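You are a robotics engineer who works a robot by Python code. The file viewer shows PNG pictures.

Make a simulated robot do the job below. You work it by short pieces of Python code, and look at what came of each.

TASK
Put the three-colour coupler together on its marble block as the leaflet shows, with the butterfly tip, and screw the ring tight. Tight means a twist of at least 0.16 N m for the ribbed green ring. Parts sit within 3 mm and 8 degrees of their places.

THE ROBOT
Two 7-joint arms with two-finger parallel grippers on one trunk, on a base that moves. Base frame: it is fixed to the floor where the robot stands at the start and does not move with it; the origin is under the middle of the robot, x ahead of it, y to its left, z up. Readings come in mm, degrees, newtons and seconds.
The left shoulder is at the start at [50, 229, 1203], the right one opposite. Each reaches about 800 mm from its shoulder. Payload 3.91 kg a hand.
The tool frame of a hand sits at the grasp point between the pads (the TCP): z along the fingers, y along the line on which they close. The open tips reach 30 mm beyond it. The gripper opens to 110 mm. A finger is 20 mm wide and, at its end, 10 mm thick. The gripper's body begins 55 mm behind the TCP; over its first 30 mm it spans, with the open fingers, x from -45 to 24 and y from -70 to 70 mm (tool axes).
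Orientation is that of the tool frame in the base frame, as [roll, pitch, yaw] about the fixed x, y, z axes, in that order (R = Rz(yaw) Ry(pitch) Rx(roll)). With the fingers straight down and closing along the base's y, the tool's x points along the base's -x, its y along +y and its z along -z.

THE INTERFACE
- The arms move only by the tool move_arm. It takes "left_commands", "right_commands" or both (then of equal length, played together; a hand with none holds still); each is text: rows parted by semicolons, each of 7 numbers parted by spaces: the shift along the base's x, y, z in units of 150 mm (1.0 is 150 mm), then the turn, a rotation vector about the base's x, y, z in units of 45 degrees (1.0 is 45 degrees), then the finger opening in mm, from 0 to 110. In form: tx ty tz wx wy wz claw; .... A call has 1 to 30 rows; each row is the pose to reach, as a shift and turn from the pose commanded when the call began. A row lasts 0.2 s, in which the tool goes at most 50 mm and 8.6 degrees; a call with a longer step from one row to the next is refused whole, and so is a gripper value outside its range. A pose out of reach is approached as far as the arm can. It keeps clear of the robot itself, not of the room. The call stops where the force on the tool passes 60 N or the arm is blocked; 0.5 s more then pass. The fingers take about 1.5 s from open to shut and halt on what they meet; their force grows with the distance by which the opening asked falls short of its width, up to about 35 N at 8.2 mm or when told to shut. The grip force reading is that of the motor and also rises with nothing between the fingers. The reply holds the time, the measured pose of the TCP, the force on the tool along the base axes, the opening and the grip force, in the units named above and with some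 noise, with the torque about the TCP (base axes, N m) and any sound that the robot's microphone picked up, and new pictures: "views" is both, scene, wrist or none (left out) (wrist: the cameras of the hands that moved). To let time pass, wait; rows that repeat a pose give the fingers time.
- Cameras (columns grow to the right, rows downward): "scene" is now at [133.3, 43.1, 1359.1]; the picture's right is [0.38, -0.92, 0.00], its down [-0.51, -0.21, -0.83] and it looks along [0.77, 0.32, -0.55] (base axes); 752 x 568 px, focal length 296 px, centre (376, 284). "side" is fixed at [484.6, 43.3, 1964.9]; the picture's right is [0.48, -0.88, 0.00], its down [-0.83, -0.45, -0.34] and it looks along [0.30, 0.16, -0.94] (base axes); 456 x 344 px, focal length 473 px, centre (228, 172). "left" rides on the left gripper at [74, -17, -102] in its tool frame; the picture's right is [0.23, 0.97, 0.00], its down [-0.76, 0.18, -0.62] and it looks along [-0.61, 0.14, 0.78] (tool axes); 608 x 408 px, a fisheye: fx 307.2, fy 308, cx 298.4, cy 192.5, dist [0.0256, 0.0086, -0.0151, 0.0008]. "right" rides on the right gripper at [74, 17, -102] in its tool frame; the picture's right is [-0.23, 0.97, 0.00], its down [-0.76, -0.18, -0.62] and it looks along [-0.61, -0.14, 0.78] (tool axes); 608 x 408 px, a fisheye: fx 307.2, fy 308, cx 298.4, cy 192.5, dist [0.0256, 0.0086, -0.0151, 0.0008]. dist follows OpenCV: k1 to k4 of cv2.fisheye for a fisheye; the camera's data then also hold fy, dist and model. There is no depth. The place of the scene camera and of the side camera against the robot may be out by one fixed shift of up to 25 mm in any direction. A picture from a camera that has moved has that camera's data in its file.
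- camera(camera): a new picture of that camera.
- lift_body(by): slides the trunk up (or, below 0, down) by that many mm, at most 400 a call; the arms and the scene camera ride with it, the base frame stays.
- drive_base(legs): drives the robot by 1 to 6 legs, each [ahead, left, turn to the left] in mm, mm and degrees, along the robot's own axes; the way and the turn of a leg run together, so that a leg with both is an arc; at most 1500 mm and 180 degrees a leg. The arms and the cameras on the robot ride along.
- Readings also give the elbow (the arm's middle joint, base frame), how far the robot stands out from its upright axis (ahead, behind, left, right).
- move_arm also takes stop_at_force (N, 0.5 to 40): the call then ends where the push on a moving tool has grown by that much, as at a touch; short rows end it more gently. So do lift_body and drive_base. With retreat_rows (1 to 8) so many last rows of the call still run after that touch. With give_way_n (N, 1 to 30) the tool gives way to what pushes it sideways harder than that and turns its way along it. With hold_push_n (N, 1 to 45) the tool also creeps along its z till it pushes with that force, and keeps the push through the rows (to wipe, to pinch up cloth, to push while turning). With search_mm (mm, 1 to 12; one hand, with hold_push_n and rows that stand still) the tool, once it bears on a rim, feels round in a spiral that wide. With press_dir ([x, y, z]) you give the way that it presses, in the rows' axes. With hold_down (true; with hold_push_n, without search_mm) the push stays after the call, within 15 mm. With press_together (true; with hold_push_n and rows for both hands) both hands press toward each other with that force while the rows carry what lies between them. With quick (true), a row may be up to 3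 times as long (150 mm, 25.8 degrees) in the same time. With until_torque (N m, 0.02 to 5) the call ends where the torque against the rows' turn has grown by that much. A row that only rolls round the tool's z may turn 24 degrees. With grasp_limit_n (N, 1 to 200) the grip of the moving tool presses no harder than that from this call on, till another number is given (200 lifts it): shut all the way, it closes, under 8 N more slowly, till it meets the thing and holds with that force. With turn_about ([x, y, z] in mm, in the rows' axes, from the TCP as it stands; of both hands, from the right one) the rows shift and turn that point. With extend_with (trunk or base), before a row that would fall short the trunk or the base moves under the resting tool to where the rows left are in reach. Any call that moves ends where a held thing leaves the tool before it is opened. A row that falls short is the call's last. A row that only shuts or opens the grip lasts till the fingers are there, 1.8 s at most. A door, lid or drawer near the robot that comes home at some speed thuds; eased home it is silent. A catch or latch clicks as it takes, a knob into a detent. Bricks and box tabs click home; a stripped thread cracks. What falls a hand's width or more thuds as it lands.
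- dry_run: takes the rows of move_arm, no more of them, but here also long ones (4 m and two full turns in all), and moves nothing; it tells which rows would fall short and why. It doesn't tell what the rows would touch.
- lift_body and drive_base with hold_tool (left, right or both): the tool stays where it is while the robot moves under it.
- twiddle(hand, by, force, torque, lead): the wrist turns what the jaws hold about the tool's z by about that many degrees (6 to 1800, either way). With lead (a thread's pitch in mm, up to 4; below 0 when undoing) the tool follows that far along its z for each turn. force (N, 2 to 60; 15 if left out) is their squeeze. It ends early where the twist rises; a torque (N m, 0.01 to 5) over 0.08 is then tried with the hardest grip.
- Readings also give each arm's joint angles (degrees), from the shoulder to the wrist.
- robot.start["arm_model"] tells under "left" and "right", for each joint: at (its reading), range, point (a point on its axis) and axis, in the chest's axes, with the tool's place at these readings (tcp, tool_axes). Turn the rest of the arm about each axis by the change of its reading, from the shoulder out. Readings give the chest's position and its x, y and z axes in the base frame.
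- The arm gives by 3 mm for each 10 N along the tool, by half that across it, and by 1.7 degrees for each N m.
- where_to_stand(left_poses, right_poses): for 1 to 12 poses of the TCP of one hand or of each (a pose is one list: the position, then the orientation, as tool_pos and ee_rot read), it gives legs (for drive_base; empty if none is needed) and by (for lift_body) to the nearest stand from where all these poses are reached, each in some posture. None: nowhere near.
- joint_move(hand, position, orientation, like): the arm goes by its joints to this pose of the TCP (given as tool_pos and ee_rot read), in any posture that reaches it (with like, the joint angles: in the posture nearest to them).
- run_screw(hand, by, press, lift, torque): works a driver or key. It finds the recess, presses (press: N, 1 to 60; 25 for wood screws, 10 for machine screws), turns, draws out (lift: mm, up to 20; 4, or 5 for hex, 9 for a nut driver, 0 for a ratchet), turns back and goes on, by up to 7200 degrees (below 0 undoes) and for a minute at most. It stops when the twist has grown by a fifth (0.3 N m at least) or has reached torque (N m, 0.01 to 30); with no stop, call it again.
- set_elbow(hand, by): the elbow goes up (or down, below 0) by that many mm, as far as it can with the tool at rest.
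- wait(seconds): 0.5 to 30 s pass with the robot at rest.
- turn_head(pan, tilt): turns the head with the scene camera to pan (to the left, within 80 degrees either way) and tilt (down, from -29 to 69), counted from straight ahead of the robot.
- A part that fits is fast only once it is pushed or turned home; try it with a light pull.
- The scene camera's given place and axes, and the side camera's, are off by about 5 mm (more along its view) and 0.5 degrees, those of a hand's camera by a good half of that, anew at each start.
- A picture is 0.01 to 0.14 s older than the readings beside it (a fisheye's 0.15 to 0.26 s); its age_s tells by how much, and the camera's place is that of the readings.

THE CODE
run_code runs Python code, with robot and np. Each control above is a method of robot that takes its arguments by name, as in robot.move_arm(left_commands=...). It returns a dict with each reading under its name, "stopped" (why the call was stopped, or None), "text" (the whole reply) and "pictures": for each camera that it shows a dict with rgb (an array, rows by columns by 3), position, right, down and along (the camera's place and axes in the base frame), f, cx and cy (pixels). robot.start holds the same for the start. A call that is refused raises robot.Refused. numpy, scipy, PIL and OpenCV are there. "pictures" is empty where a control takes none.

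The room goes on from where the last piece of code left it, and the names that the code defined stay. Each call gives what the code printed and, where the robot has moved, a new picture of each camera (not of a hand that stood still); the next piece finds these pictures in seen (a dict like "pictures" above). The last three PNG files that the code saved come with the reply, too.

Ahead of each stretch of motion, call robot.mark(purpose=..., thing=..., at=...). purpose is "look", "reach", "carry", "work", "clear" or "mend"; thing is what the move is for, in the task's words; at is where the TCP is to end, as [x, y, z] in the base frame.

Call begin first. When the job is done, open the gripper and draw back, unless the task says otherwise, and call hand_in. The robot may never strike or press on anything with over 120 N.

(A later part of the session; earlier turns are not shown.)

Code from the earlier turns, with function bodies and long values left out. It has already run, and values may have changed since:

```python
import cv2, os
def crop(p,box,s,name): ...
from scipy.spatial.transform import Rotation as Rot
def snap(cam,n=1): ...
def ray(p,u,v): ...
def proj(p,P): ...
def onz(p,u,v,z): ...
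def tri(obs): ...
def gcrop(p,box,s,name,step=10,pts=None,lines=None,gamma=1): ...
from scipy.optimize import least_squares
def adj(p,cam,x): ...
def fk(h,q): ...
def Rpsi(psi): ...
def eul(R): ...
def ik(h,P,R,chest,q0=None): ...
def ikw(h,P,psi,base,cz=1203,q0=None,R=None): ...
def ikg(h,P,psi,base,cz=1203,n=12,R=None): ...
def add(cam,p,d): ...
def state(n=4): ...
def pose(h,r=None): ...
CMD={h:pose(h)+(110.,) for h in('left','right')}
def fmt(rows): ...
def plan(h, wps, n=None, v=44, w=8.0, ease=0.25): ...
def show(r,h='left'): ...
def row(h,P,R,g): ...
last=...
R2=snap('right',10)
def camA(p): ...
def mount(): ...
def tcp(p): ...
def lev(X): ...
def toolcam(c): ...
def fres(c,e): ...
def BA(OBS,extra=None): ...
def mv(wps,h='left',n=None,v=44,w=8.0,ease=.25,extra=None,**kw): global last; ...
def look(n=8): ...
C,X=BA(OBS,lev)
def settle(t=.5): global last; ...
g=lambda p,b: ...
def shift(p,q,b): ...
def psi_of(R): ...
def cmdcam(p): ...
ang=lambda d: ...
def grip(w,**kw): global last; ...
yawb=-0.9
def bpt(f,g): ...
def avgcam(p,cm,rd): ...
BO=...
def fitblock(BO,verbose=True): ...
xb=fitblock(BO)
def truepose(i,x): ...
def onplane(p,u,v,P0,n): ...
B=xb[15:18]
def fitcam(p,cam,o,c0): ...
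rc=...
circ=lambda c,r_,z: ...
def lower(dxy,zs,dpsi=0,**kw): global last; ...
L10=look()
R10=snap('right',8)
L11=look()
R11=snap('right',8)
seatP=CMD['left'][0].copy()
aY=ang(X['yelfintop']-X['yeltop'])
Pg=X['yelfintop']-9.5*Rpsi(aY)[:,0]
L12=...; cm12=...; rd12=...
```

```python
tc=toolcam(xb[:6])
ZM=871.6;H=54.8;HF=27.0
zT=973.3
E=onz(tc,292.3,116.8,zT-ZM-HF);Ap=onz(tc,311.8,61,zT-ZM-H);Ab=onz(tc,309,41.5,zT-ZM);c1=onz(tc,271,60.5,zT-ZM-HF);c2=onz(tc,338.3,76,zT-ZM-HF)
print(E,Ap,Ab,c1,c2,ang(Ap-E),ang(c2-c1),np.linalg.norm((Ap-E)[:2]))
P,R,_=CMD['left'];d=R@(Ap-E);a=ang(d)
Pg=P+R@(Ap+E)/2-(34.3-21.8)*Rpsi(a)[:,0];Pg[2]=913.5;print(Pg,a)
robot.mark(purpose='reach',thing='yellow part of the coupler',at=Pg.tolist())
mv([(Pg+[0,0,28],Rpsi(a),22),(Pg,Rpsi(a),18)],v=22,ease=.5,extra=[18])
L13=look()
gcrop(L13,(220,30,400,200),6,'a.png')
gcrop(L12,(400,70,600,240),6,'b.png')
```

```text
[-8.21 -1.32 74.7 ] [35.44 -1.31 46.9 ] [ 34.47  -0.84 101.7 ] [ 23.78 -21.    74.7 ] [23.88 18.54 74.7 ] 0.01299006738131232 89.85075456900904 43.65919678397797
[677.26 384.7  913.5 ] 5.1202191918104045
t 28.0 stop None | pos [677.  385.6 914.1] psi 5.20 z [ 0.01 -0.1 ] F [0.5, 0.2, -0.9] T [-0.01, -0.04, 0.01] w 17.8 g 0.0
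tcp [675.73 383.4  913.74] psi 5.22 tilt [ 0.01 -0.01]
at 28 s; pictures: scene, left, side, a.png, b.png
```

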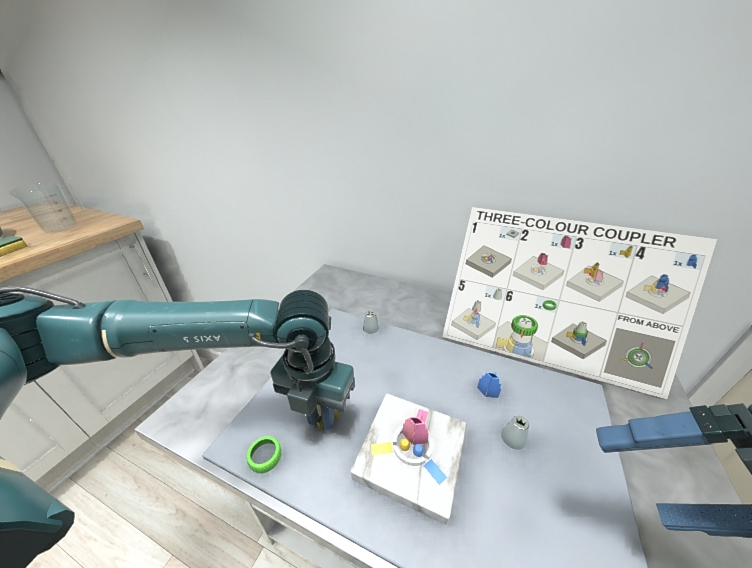

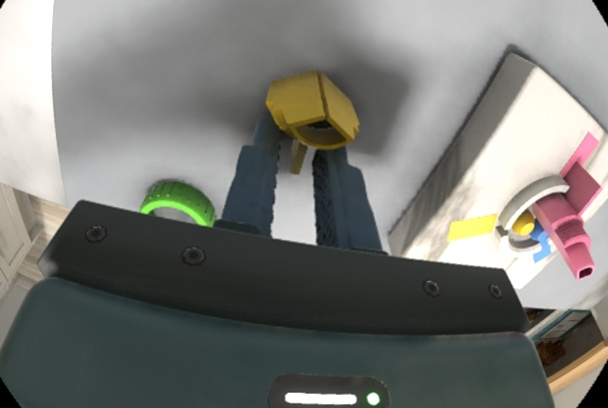

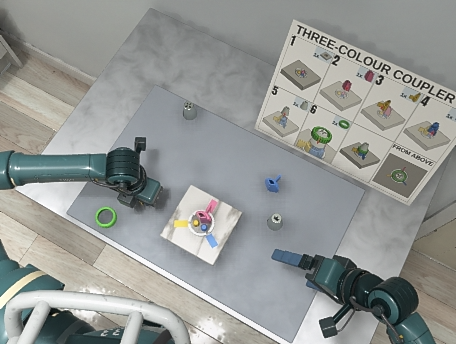

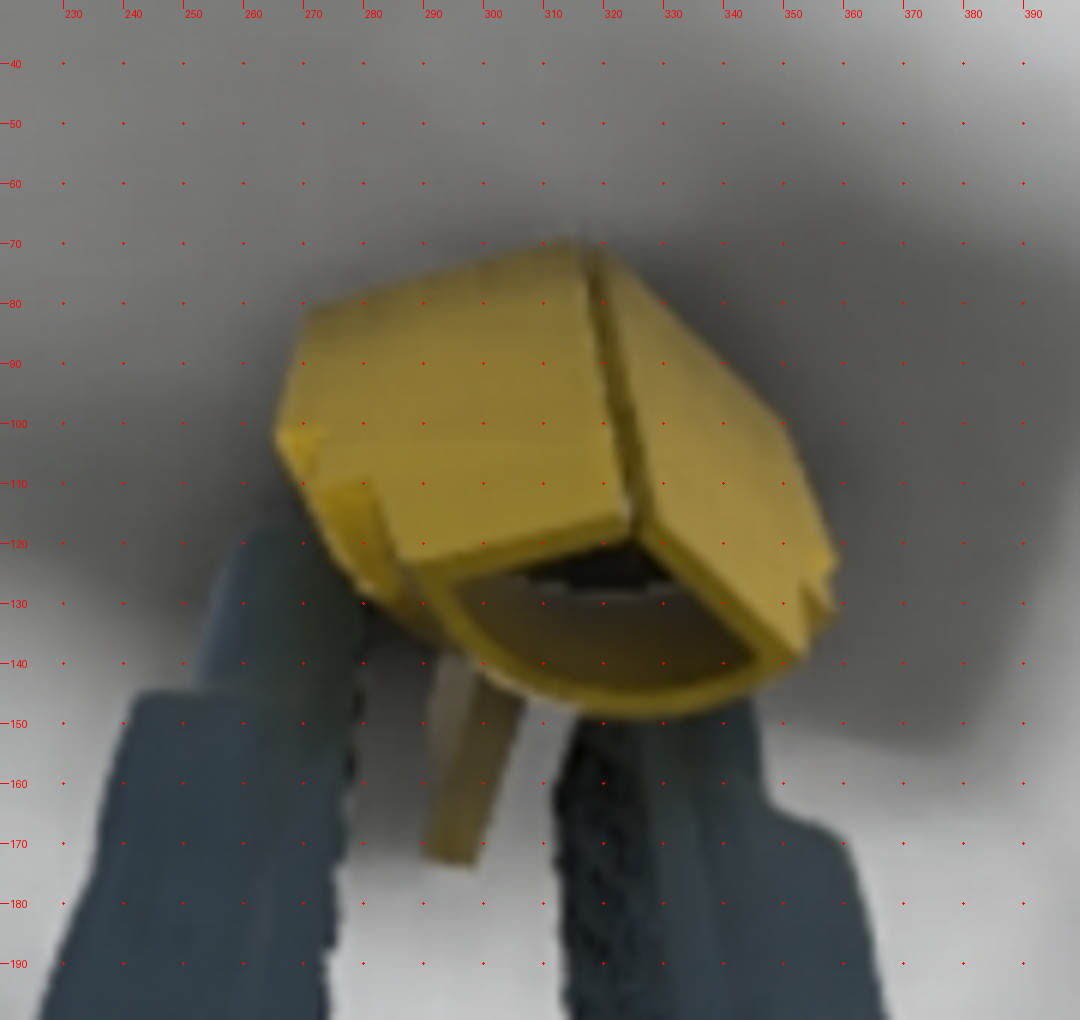

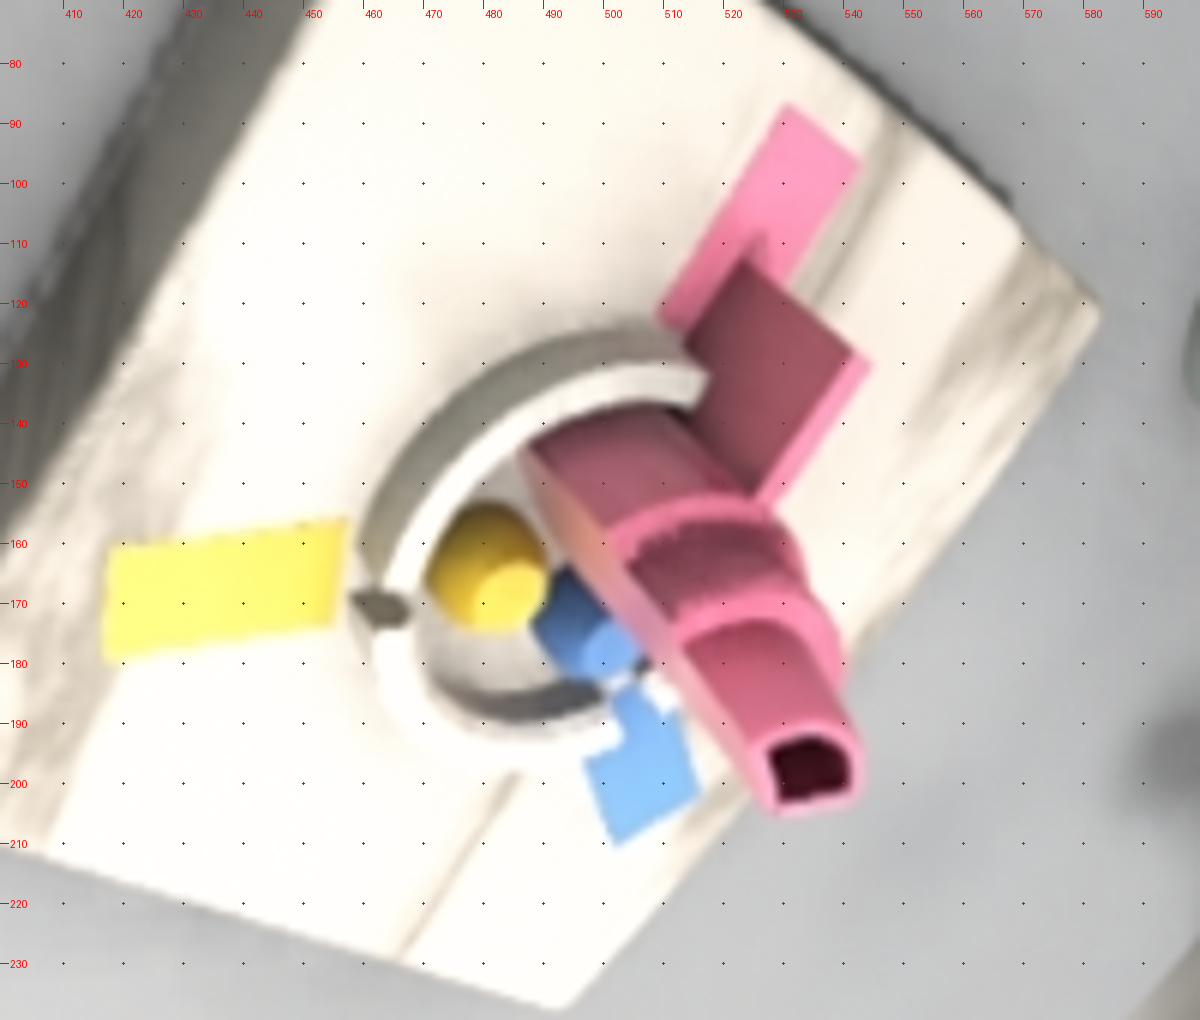

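```python
grip(0)
L14=look();cm14=CMD['left'];rd14=last['left_tool_pos']
Cb=np.array([689.9,233.8,898.8]);yawb=-0.85
if 1<last['left_grip_width']<6:
    u=Rpsi(yawb+120)[:,0]
    Pt=Cb+(34.3+5)*u;Pt[2]=958
    robot.mark(purpose='carry',thing='yellow part of the coupler',at=[*(Cb+34.3*u)[:2],940.5])
    mv([(CMD['left'][0]+[0,-3,42],Rpsi(1),0),(Pt+40*u+[0,0,12],Rpsi(yawb+312),0),(Pt,Rpsi(yawb+300),0)],v=24,ease=.5,extra=[0])
    settle()
    L15=look();cm15=CMD['left'];rd15=last['left_tool_pos'];R15=snap('right',8)
    gcrop(L15,(160,0,460,200),5,'b.png')
    gcrop(R15,(310,0,440,120),8,'c.png')
    print(shift(L14,L15,(285,105,350,145)))
```

```text
t 28.8 stop None | pos [677.  385.5 914.3] psi 5.20 z [ 0.11 -0.09] F [0.0, 0.4, -0.2] T [-0.03, 0.0, -0.04] w 2.7 g 34.6
tcp [675.68 383.31 913.91] psi 5.22 tilt [ 0.03 -0.01]
t 32.0 stop None | pos [670.6 266.7 957.5] psi 299.20 z [ 0.05 -0.09] F [0.0, -0.4, 0.4] T [-0.01, 0.0, 0.01] w 2.7 g 35.2
t 32.5 stop None | pos [670.3 266.9 957.6] psi 299.30 z [ 0.1  -0.17] F [-0.2, -0.2, -0.4] T [-0.01, -0.03, -0.01] w 2.7 g 34.9
tcp [669.17 268.48 958.61] psi 299.25 tilt [ 0.14 -0.12]
[-0.77 -0.14]
at 33 s; pictures: scene, left, side, b.png, c.png
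```

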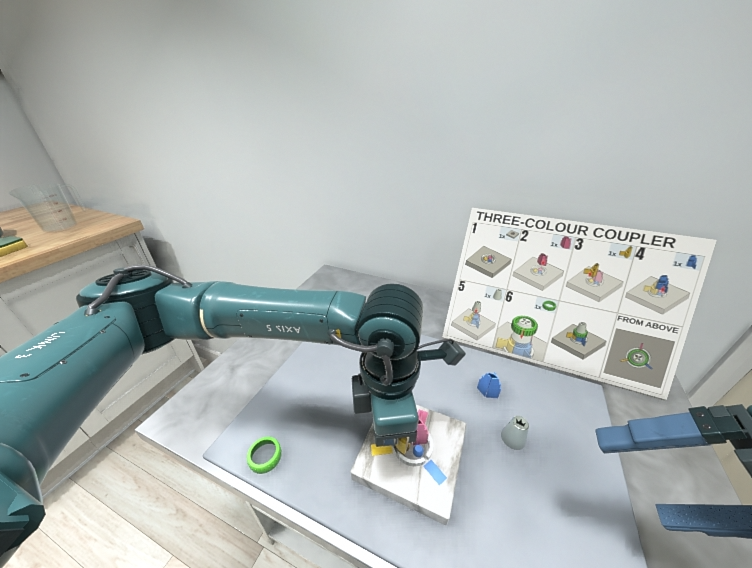

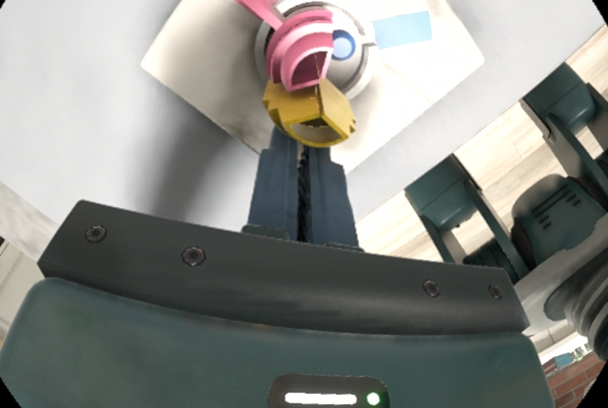

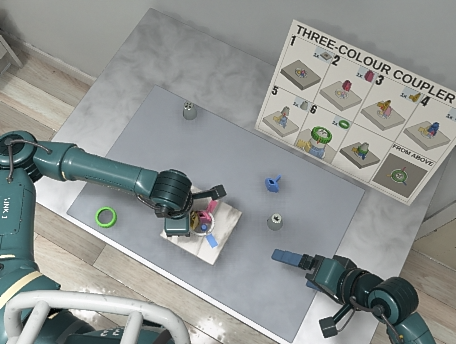

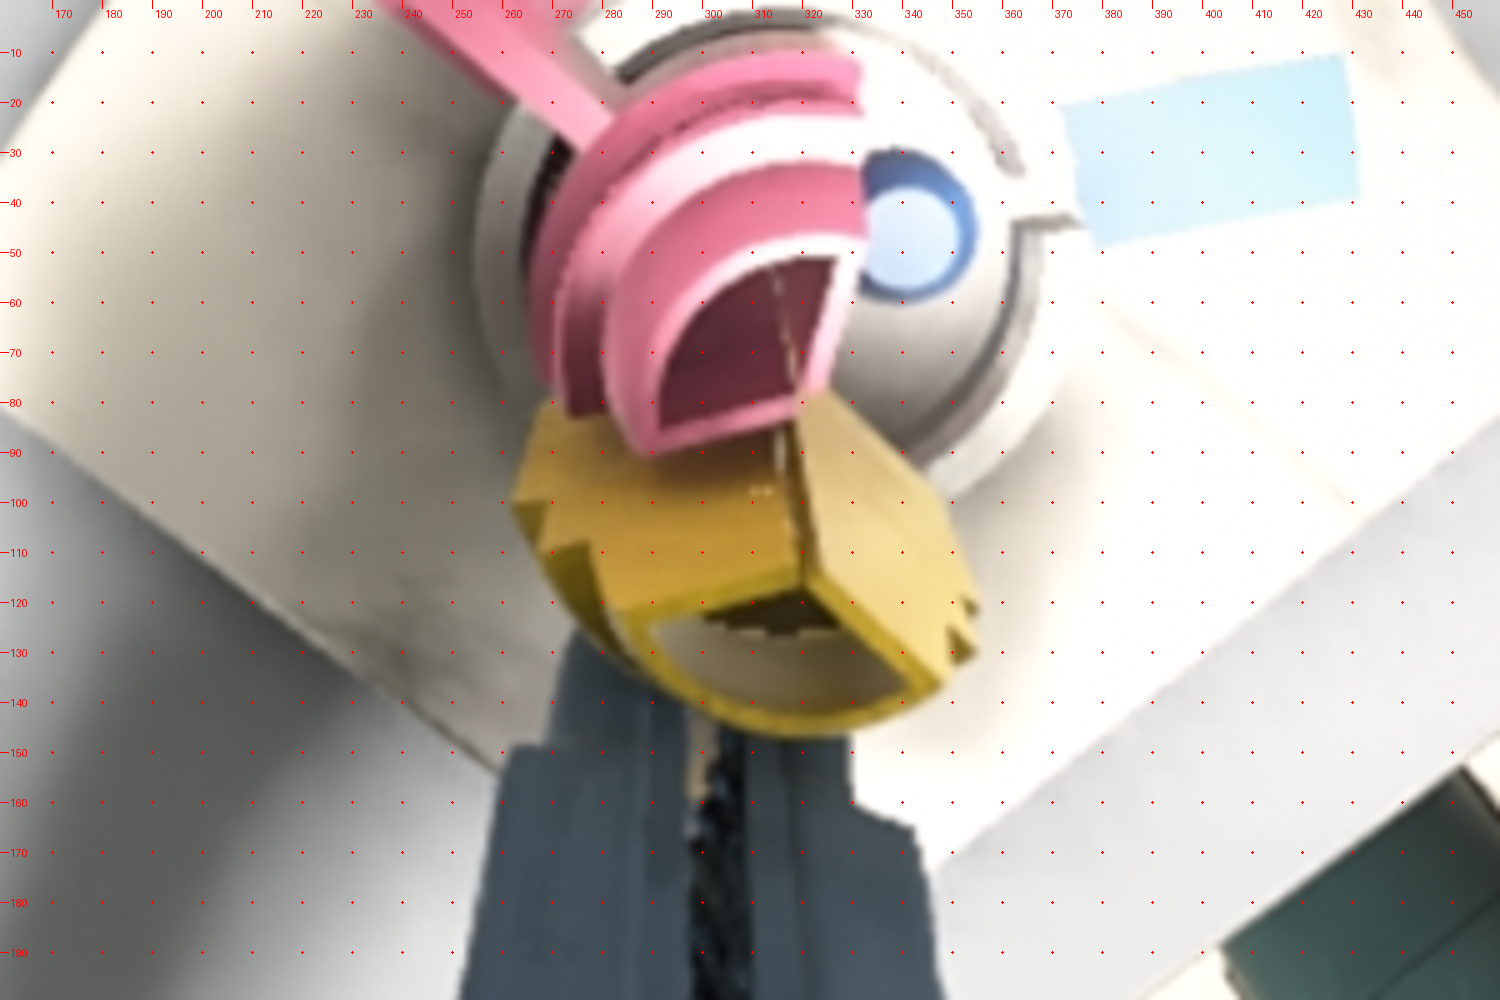

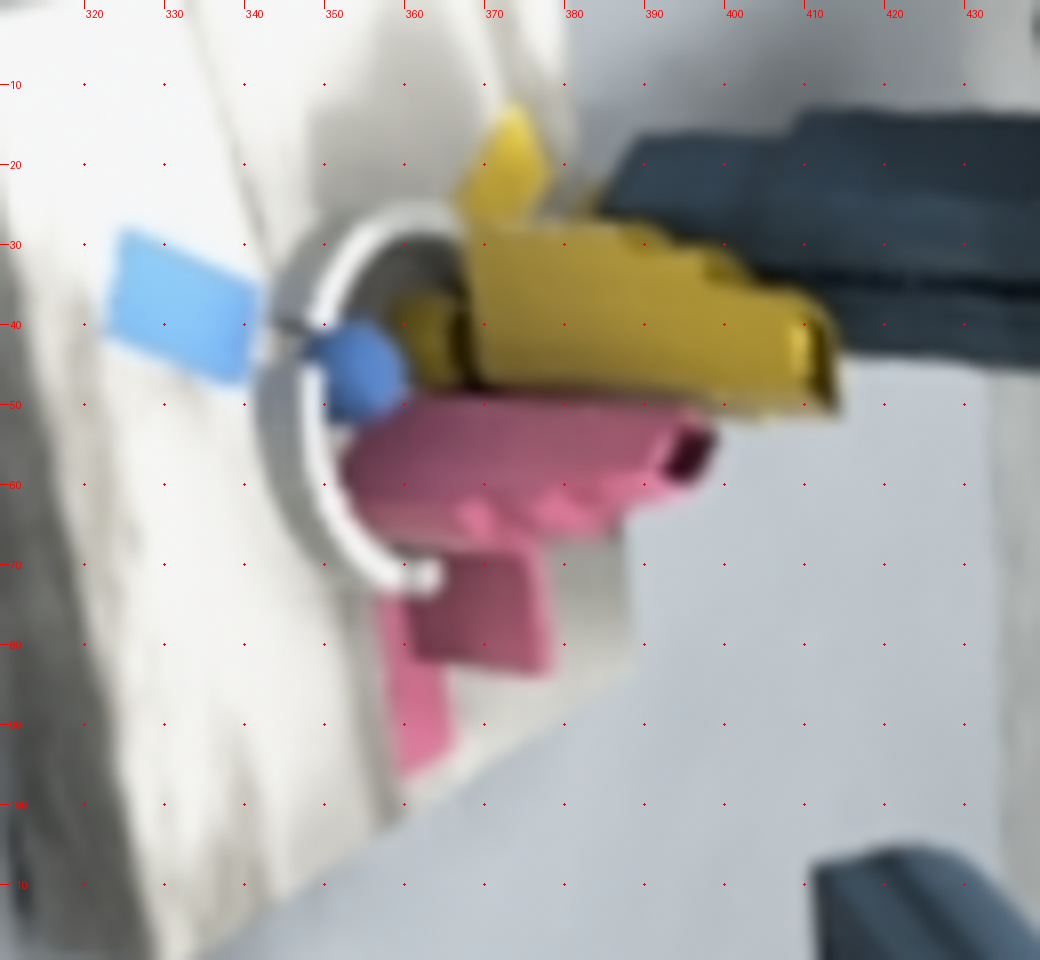

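```python
BO.append((avgcam(L12,cm12[0],rd12),{('mo','p',1):(530.7,86.2),('mo','p',-1):(543.3,96.7),('mi','p',1):(508.5,122),('mo','y',-1):(417.4,160.6),('mo','y',1):(416.3,180),('mi','y',-1):(457.7,155.5),('mi','y',1):(455,173.7),('mo','b',-1):(502.2,211),('mo','b',1):(516.5,201.5),('peg','y',0):(484,168.7),('c',1,-1):(583.5,121),('c',-1,-1):(493,238.3)}))
BO.append((avgcam(L15,cm15[0],rd15),{('mo','b',1):(428.3,10.2),('mo','b',-1):(431.8,38.7),('mi','b',1):(371.6,20.8),('mi','b',-1):(377.3,49.2),('peg','b',0):(341.3,47.3),('c',1,1):(140,66),('c',-1,-1):(485,62)}))
xb=fitblock(BO);tc=toolcam(xb[:6])
P,R=truepose(len(BO)-1,xb);cT=R.T@(xb[15:18]-P);print(P,psi_of(R),'block centre in tool',cT)
zb=42.3
def isect(a,b,c,d):
    t=np.linalg.solve(np.c_[(b-a)[:2],-(d-c)[:2]],(c-a)[:2]);return a+t[0]*(b-a)
o=lambda u,v,z:onz(tc,u,v,z)
print('yellow apex',o(321.3,111.8,zb-H),'top corners',o(281.5,121.7,zb-H),o(349.7,136.7,zb-H),'shoulder',o(261.5,100.3,zb-HF),o(355.5,121.5,zb-HF))
z=cT[2]-H
print('pink apex',o(323,82.5,z),'corners',o(287.3,91,z),o(332.5,47,z))
```

```text
cam [ 0.77  1.22  5.32 -0.25  0.1  -0.34] fing [-0.38  0.9  -0.09] geom [61.88 30.94  7.96 68.91 12.16  9.52] block [689.3  233.41 898.61  -0.76]
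[ 0.1   0.07 -0.41  0.02 -0.    0.05] [0.37 0.26 0.41 0.98 0.63 1.  ]
[ 0.3  -0.09  0.53 -0.03  0.01 -0.06] [0.21 0.51 0.26 0.17 0.13 1.91]
[ 0.35 -0.58 -0.19  0.03  0.03 -0.03] [0.37 0.76 0.18 0.18 0.38 0.84 0.66]
[ 0.16  0.08  0.15 -0.01  0.02  0.01] [0.86 0.49 0.55 0.39 0.24]
[-0.15 -0.14  0.17  0.02 -0.01  0.  ] [0.09 0.6  0.29 0.52 0.74 0.25 0.14 0.32 0.19 0.11 1.26 0.49]
[-0.26  0.18 -0.93  0.01 -0.01  0.03] [0.07 0.58 0.41 0.66 0.15 0.95 1.27]
[670.58 267.68 958.9 ] 299.22705109436976 block centre in tool [38.87  0.45 60.41]
yellow apex [ 35.15  -0.44 -12.5 ] top corners [ 29.01 -11.5  -12.5 ] [ 29.08  10.75 -12.5 ] shoulder [ 23.14 -19.78  15.3 ] [23.14 19.38 15.3 ]
pink apex [38.82  0.34  5.61] corners [ 32.71 -11.11   5.61] [51.99  0.04  5.61]
at 33 s; pictures: none, as the robot has not moved
```

```python
d=CMD['left'][1]@[3.3,0.85,0]
robot.mark(purpose='carry',thing='yellow part of the coupler',at=[*(CMD['left'][0]+d)[:2],940.5])
lower(d[:2],[957,955,952.5,950,948,946,944,942,940.5,939.2,938.2,938.2,938.2],stop_at_force=5)
L16=look();R16=snap('right',8)
gcrop(L16,(220,0,420,180),6,'b.png')
gcrop(R16,(310,0,440,120),8,'c.png')
```

```text
t 34.6 stop stopped in row 8 (left hand): the force on the tool changed by as much as was asked; the commanded pose now lies on the row's line, as far along as the tool got | pos [672.4 264.7 947.7] psi 299.40 z [ 0.52 -0.51] F [2.7, -1.7, 0.6] T [-0.06, -0.11, 0.01] w 2.7 g 35.2
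tcp [669.36 264.71 948.54] psi 299.36 tilt [ 0.53 -0.55]
at 35 s; pictures: scene, left, side, b.png, c.png
```

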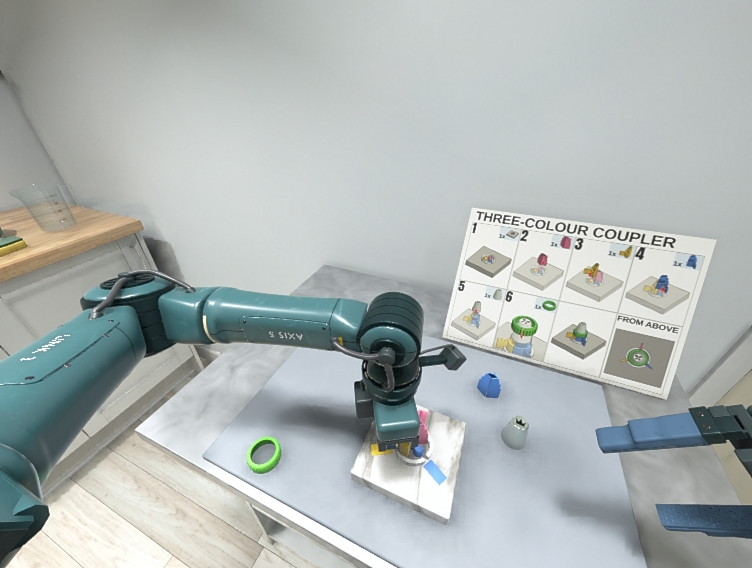

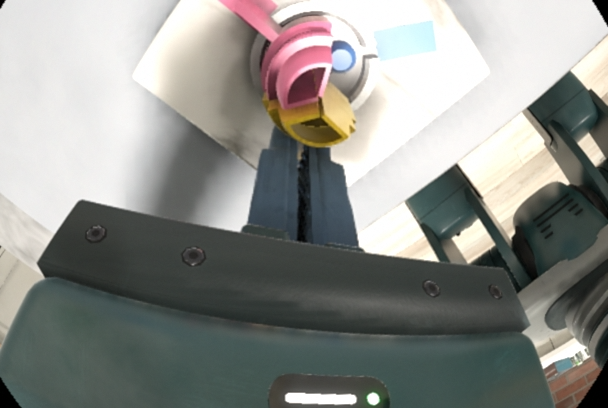

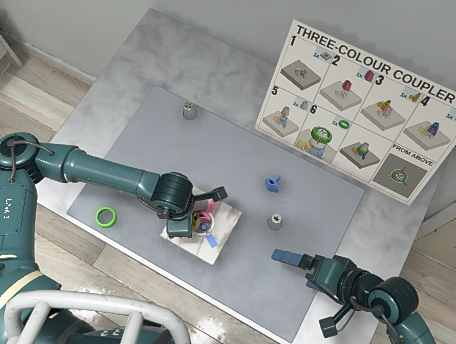

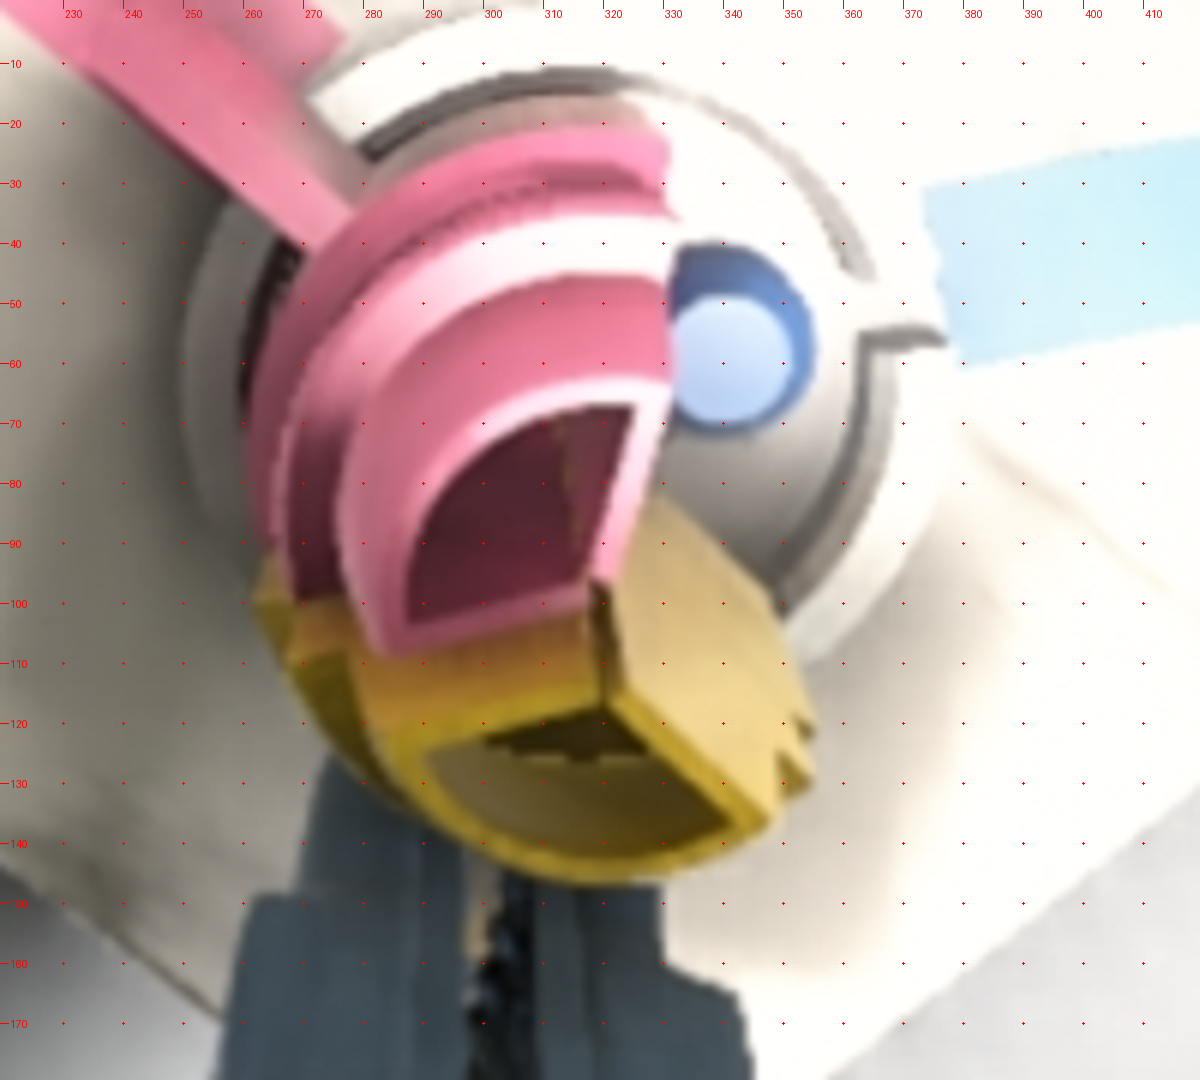

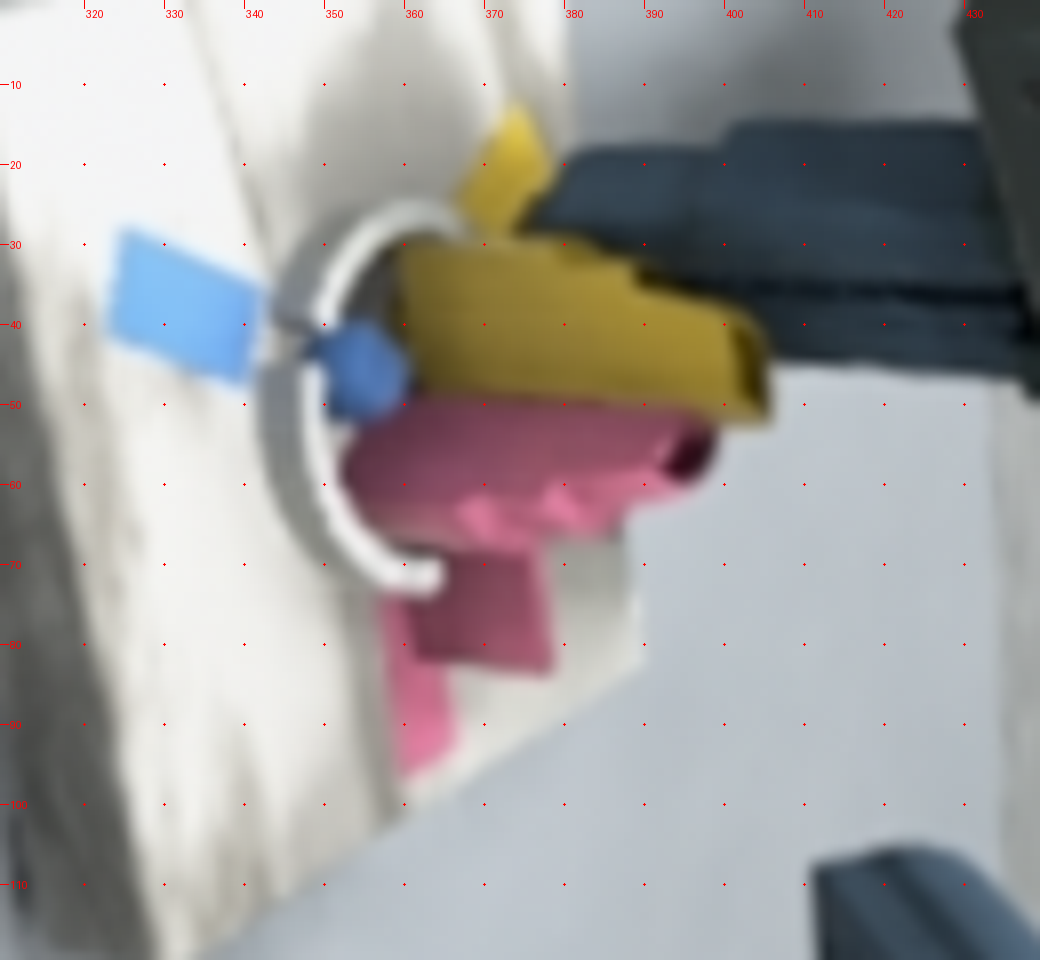

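```python
def relpose(p,obs,cm,rd):
    q=avgcam(p,cm,rd);Rb=Rot.from_euler('z',xb[18],degrees=True);W=xb[15:18]+Rb.apply([bpt(k,xb[9:15]) for k in obs])
    sg=np.array([[.9 if k[0]=='c' else .4] for k in obs])
    f=lambda d:np.r_[d/[1,1,1,.08,.08,.08],((proj(adj(q,'left',xb[:6]+d),W)-np.array(list(obs.values())))/sg).ravel()]
    s=least_squares(f,np.zeros(6));pp=adj(q,'left',xb[:6]+s.x)
    R=camA(pp)@camA(tc).T;print('fit',s.x,np.abs(s.fun[6:]).max())
    return pp['position']-R@tc['position'],R,pp
def track(p,q,uv,uv2,w=9):
    a=cv2.getRectSubPix(p['rgb'].astype(np.float32),(2*w+1,2*w+1),tuple(map(float,uv)))
    def f(x):
        b=cv2.getRectSubPix(q['rgb'].astype(np.float32),(2*w+1,2*w+1),(float(x[0]),float(x[1])))
        A=a-a.mean((0,1));Bb=b-b.mean((0,1));return (A/np.linalg.norm(A)-Bb/np.linalg.norm(Bb)).ravel()
    return tuple(least_squares(f,uv2,diff_step=1e-3).x)
o15=BO[-1][1]
gu={('mo','b',1):(433.5,20),('mo','b',-1):(437,49.5),('mi','b',1):(373,30.7),('mi','b',-1):(379.3,61),('peg','b',0):(340.7,59.3),('c',1,1):(132,76),('c',-1,-1):(491,73)}
o16={k:track(L15,L16,o15[k],gu[k]) for k in gu};print(np.array(list(o16.values())).T)
P,R,pp=relpose(L16,o16,CMD['left'][0],last['left_tool_pos'])
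print(P,psi_of(R),'axis top',P+R@[35.4,-.35,-12.5]-xb[15:18],'axis bottom',P+R@[34.6,-.1,42.3]-xb[15:18],'fin at rim',Rot.from_euler('z',-119.2,degrees=True).apply(P+R@[7,-.2,39.3]-xb[15:18]))
print('pink',onz(pp,321,100,xb[17]+H)-xb[15:18],onz(pp,283,109.5,xb[17]+H)-xb[15:18])
print(last['text'][:600])
```

```text
[[432.2  436.09 372.33 379.11 340.92 131.81 490.39]
 [ 19.83  49.9   31.37  60.81  59.3   77.74  73.45]]
fit [-0.41  0.02 -1.35  0.01 -0.01  0.03] 1.7474226368660162
[672.   264.43 949.04] 299.32990800509776 axis top [ 0.23  0.45 63.4 ] axis bottom [0.12 0.49 8.59] fin at rim [28.   -0.37 11.23]
pink [ 0.27  0.   54.8 ] [ 7.13 11.03 54.8 ]
t: 34.6
left_tool_pos: [672.4, 264.7, 947.7]
left_ee_rot: [-179.8, -0.7, -60.6]
left_ft_force: [2.7, -1.7, 0.6]
left_torque: [-0.06, -0.11, 0.01]
left_grip_width: 2.7
left_grasp_force: 35.2
left_joint angles: [70.5, 40.9, -81.3, 121.4, -105.2, 93.2, 18.3]
left_elbow: [593.5, 557.1, 1123.2]
right_tool_pos: [671.1, -8.0, 1045.2]
right_ee_rot: [135.0, 0.0, -179.8]
right_ft_force: [0.4, 0.6, -0.8]
right_torque: [-0.02, -0.02, 0.03]
right_grip_width: 110.2
right_grasp_force: 0.1
right_joint angles: [64.2, 68.5, -65.4, 124.4, -68.3, 60.2, -133.4]
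right_elbow: [477.9, -369.2, 1153.9]
left joints allo
at 35 s; pictures: none, as the robot has not moved
```

```python
lower((0.45,-0.65),[947.7,947,945.5,944,942.5,941,939.8,938.8,937.8,937.8,937.8],stop_at_force=8)
L17=look();R17=snap('right',8)
gcrop(L17,(220,0,420,180),6,'b.png')
gcrop(R17,(310,0,440,120),8,'c.png')
```

```text
t 36.9 stop None | pos [671.9 263.  940.1] psi 299.20 z [ 0.36 -0.03] F [1.8, -0.7, 6.0] T [0.0, -0.06, 0.05] w 2.7 g 35.6
tcp [670.65 263.81 941.28] psi 299.23 tilt [ 0.4  -0.11]
at 37 s; pictures: scene, left, side, b.png, c.png
```

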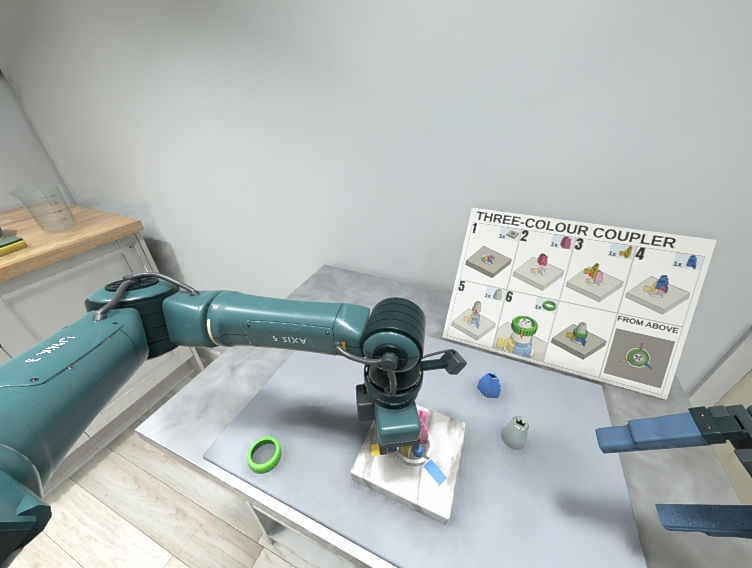

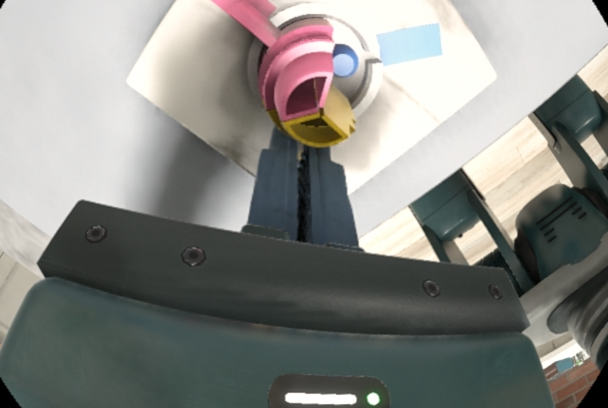

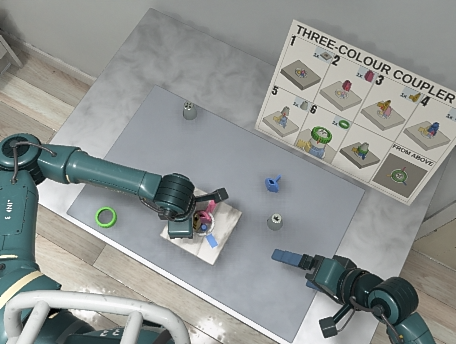

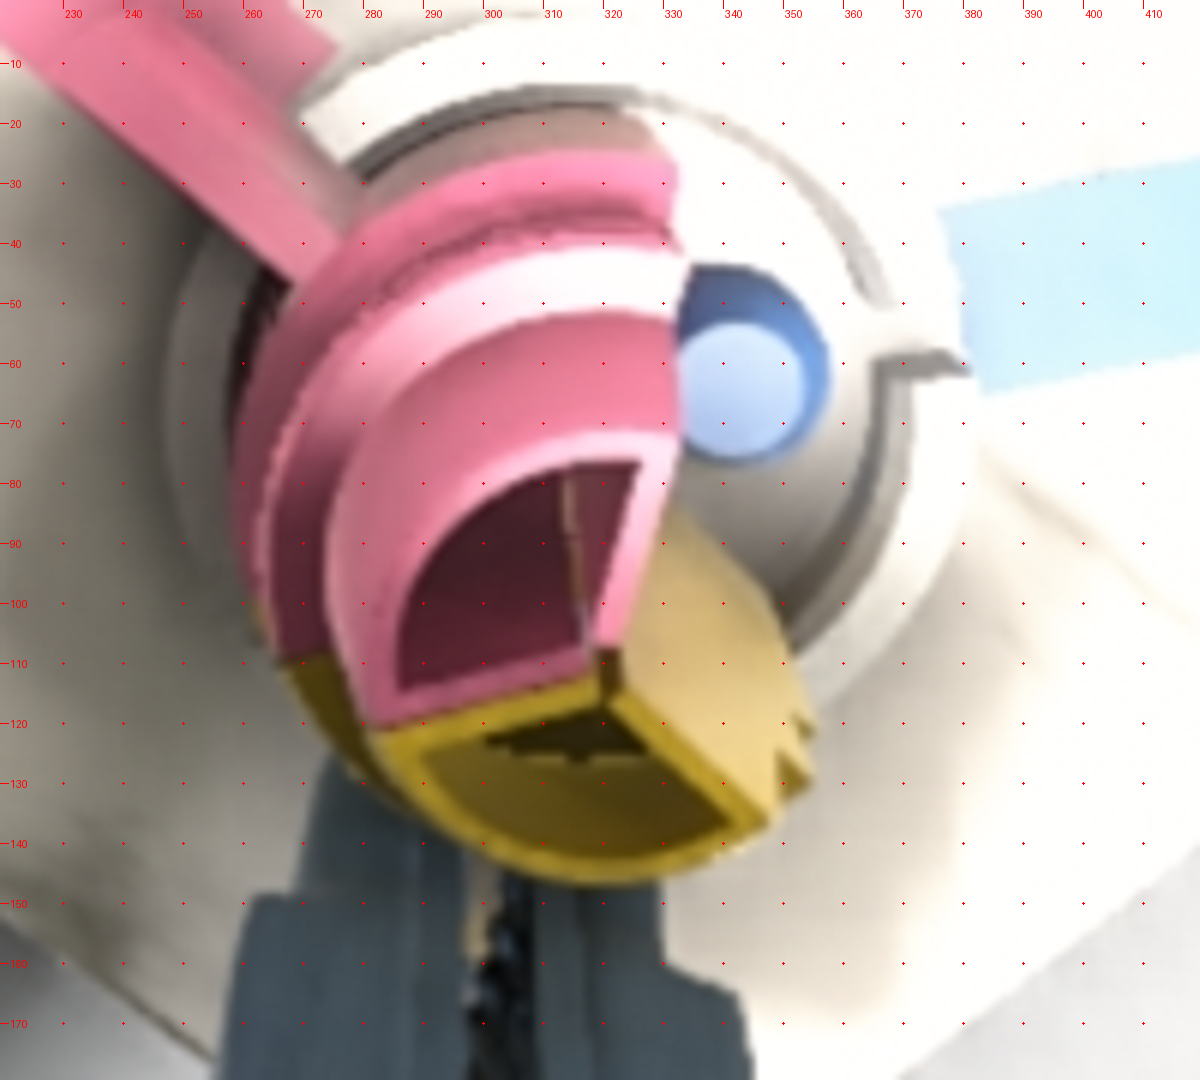

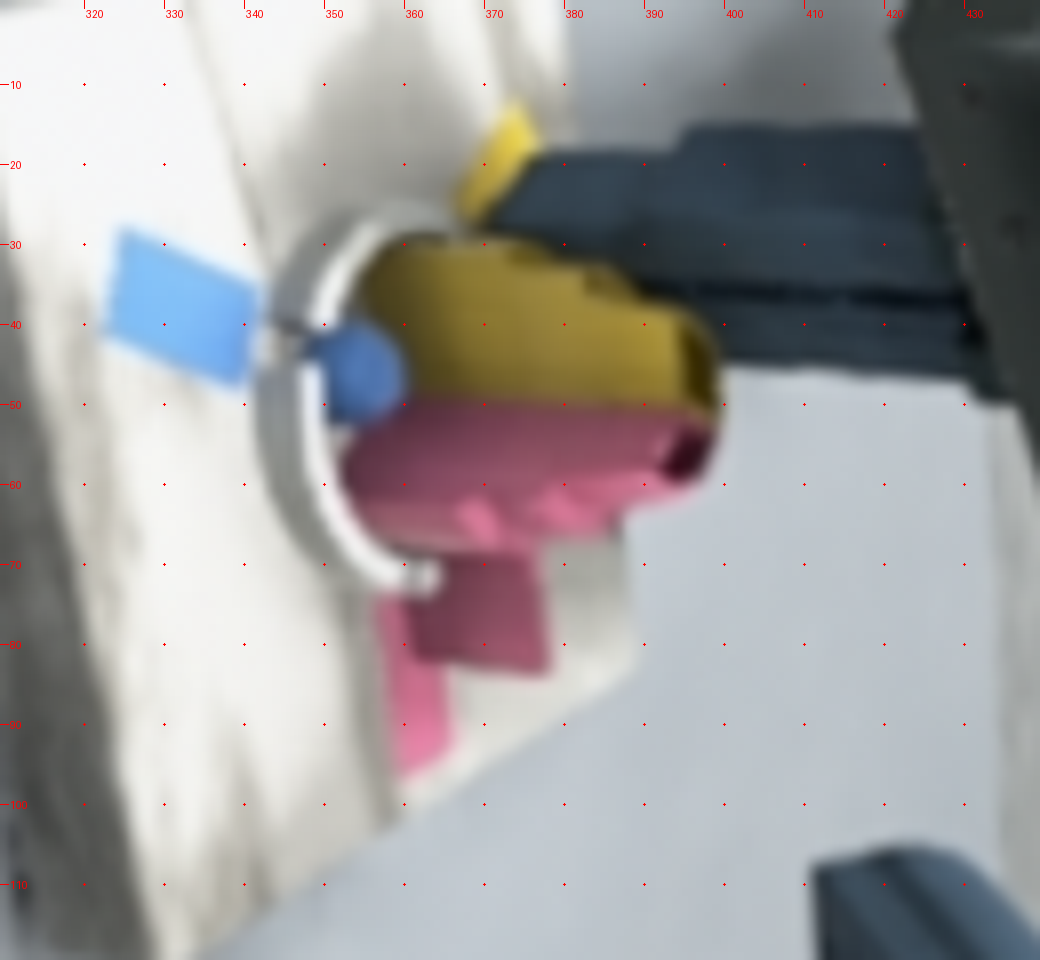

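```python
seatY=CMD['left'][0].copy();u=Rpsi(yawb+120)[:,0]
aB=ang(X['bluefintop']-X['bluetop']);Pg=X['bluefintop']-9*Rpsi(aB)[:,0];Pg[2]=972
print(aB,Pg)
print('blue still there',shift(R2,R17,(295,175,355,225)))
wps=[(seatY+5*u+[0,0,32],Rpsi(yawb+300),20),(seatY+5*u+[14,0,76],Rpsi(303),26),(Pg+[-25,20,34],Rpsi(aB-4),28),(Pg,Rpsi(aB),28)]
dr=robot.dry_run(left_commands=fmt([row('left',*w_) for w_ in wps]+[row('left',Pg-[0,0,60],Rpsi(aB),28)]))['text'];print(dr)
robot.mark(purpose='clear',thing='yellow part of the coupler',at=(seatY+5*u+[0,0,65]).tolist())
mv([(seatY+[.2,-.1,2],CMD['left'][1],16)],n=1,extra=[16])
if last['left_grip_width']>10 and 'every row' in dr:
    robot.mark(purpose='reach',thing='blue part of the coupler',at=Pg.tolist())
    mv(wps,v=36,ease=.5,extra=[28])
    settle();L18=look();cm18=CMD['left'];rd18=last['left_tool_pos'];R18=snap('right',8)
    gcrop(L18,(220,60,380,200),7,'a.png')
    gcrop(R18,(310,10,440,130),8,'c.png')
```

```text
347.762472080973 [873.12 128.25 972.  ]
blue still there [0.11 0.1 ]
every row is in reach
t 38.3 stop None | pos [673.  264.  941.7] psi 299.20 z [-0.13 -0.18] F [0.4, 0.8, -1.7] T [0.02, -0.06, -0.01] w 15.8 g 0.0
t 41.7 stop None | pos [873.5 129.1 972.8] psi 347.40 z [-0.41 -0.01] F [-0.9, -0.1, -1.0] T [-0.01, -0.03, 0.0] w 26.7 g 0.1
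t 42.2 stop None | pos [873.4 129.5 973.1] psi 347.40 z [-0.31 -0.03] F [0.3, 0.3, -0.3] T [0.04, 0.04, 0.01] w 26.7 g 0.0
tcp [871.15 128.32 971.99] psi 347.44 tilt [-0.18 -0.09]
at 42 s; pictures: scene, left, side, a.png, c.png
```

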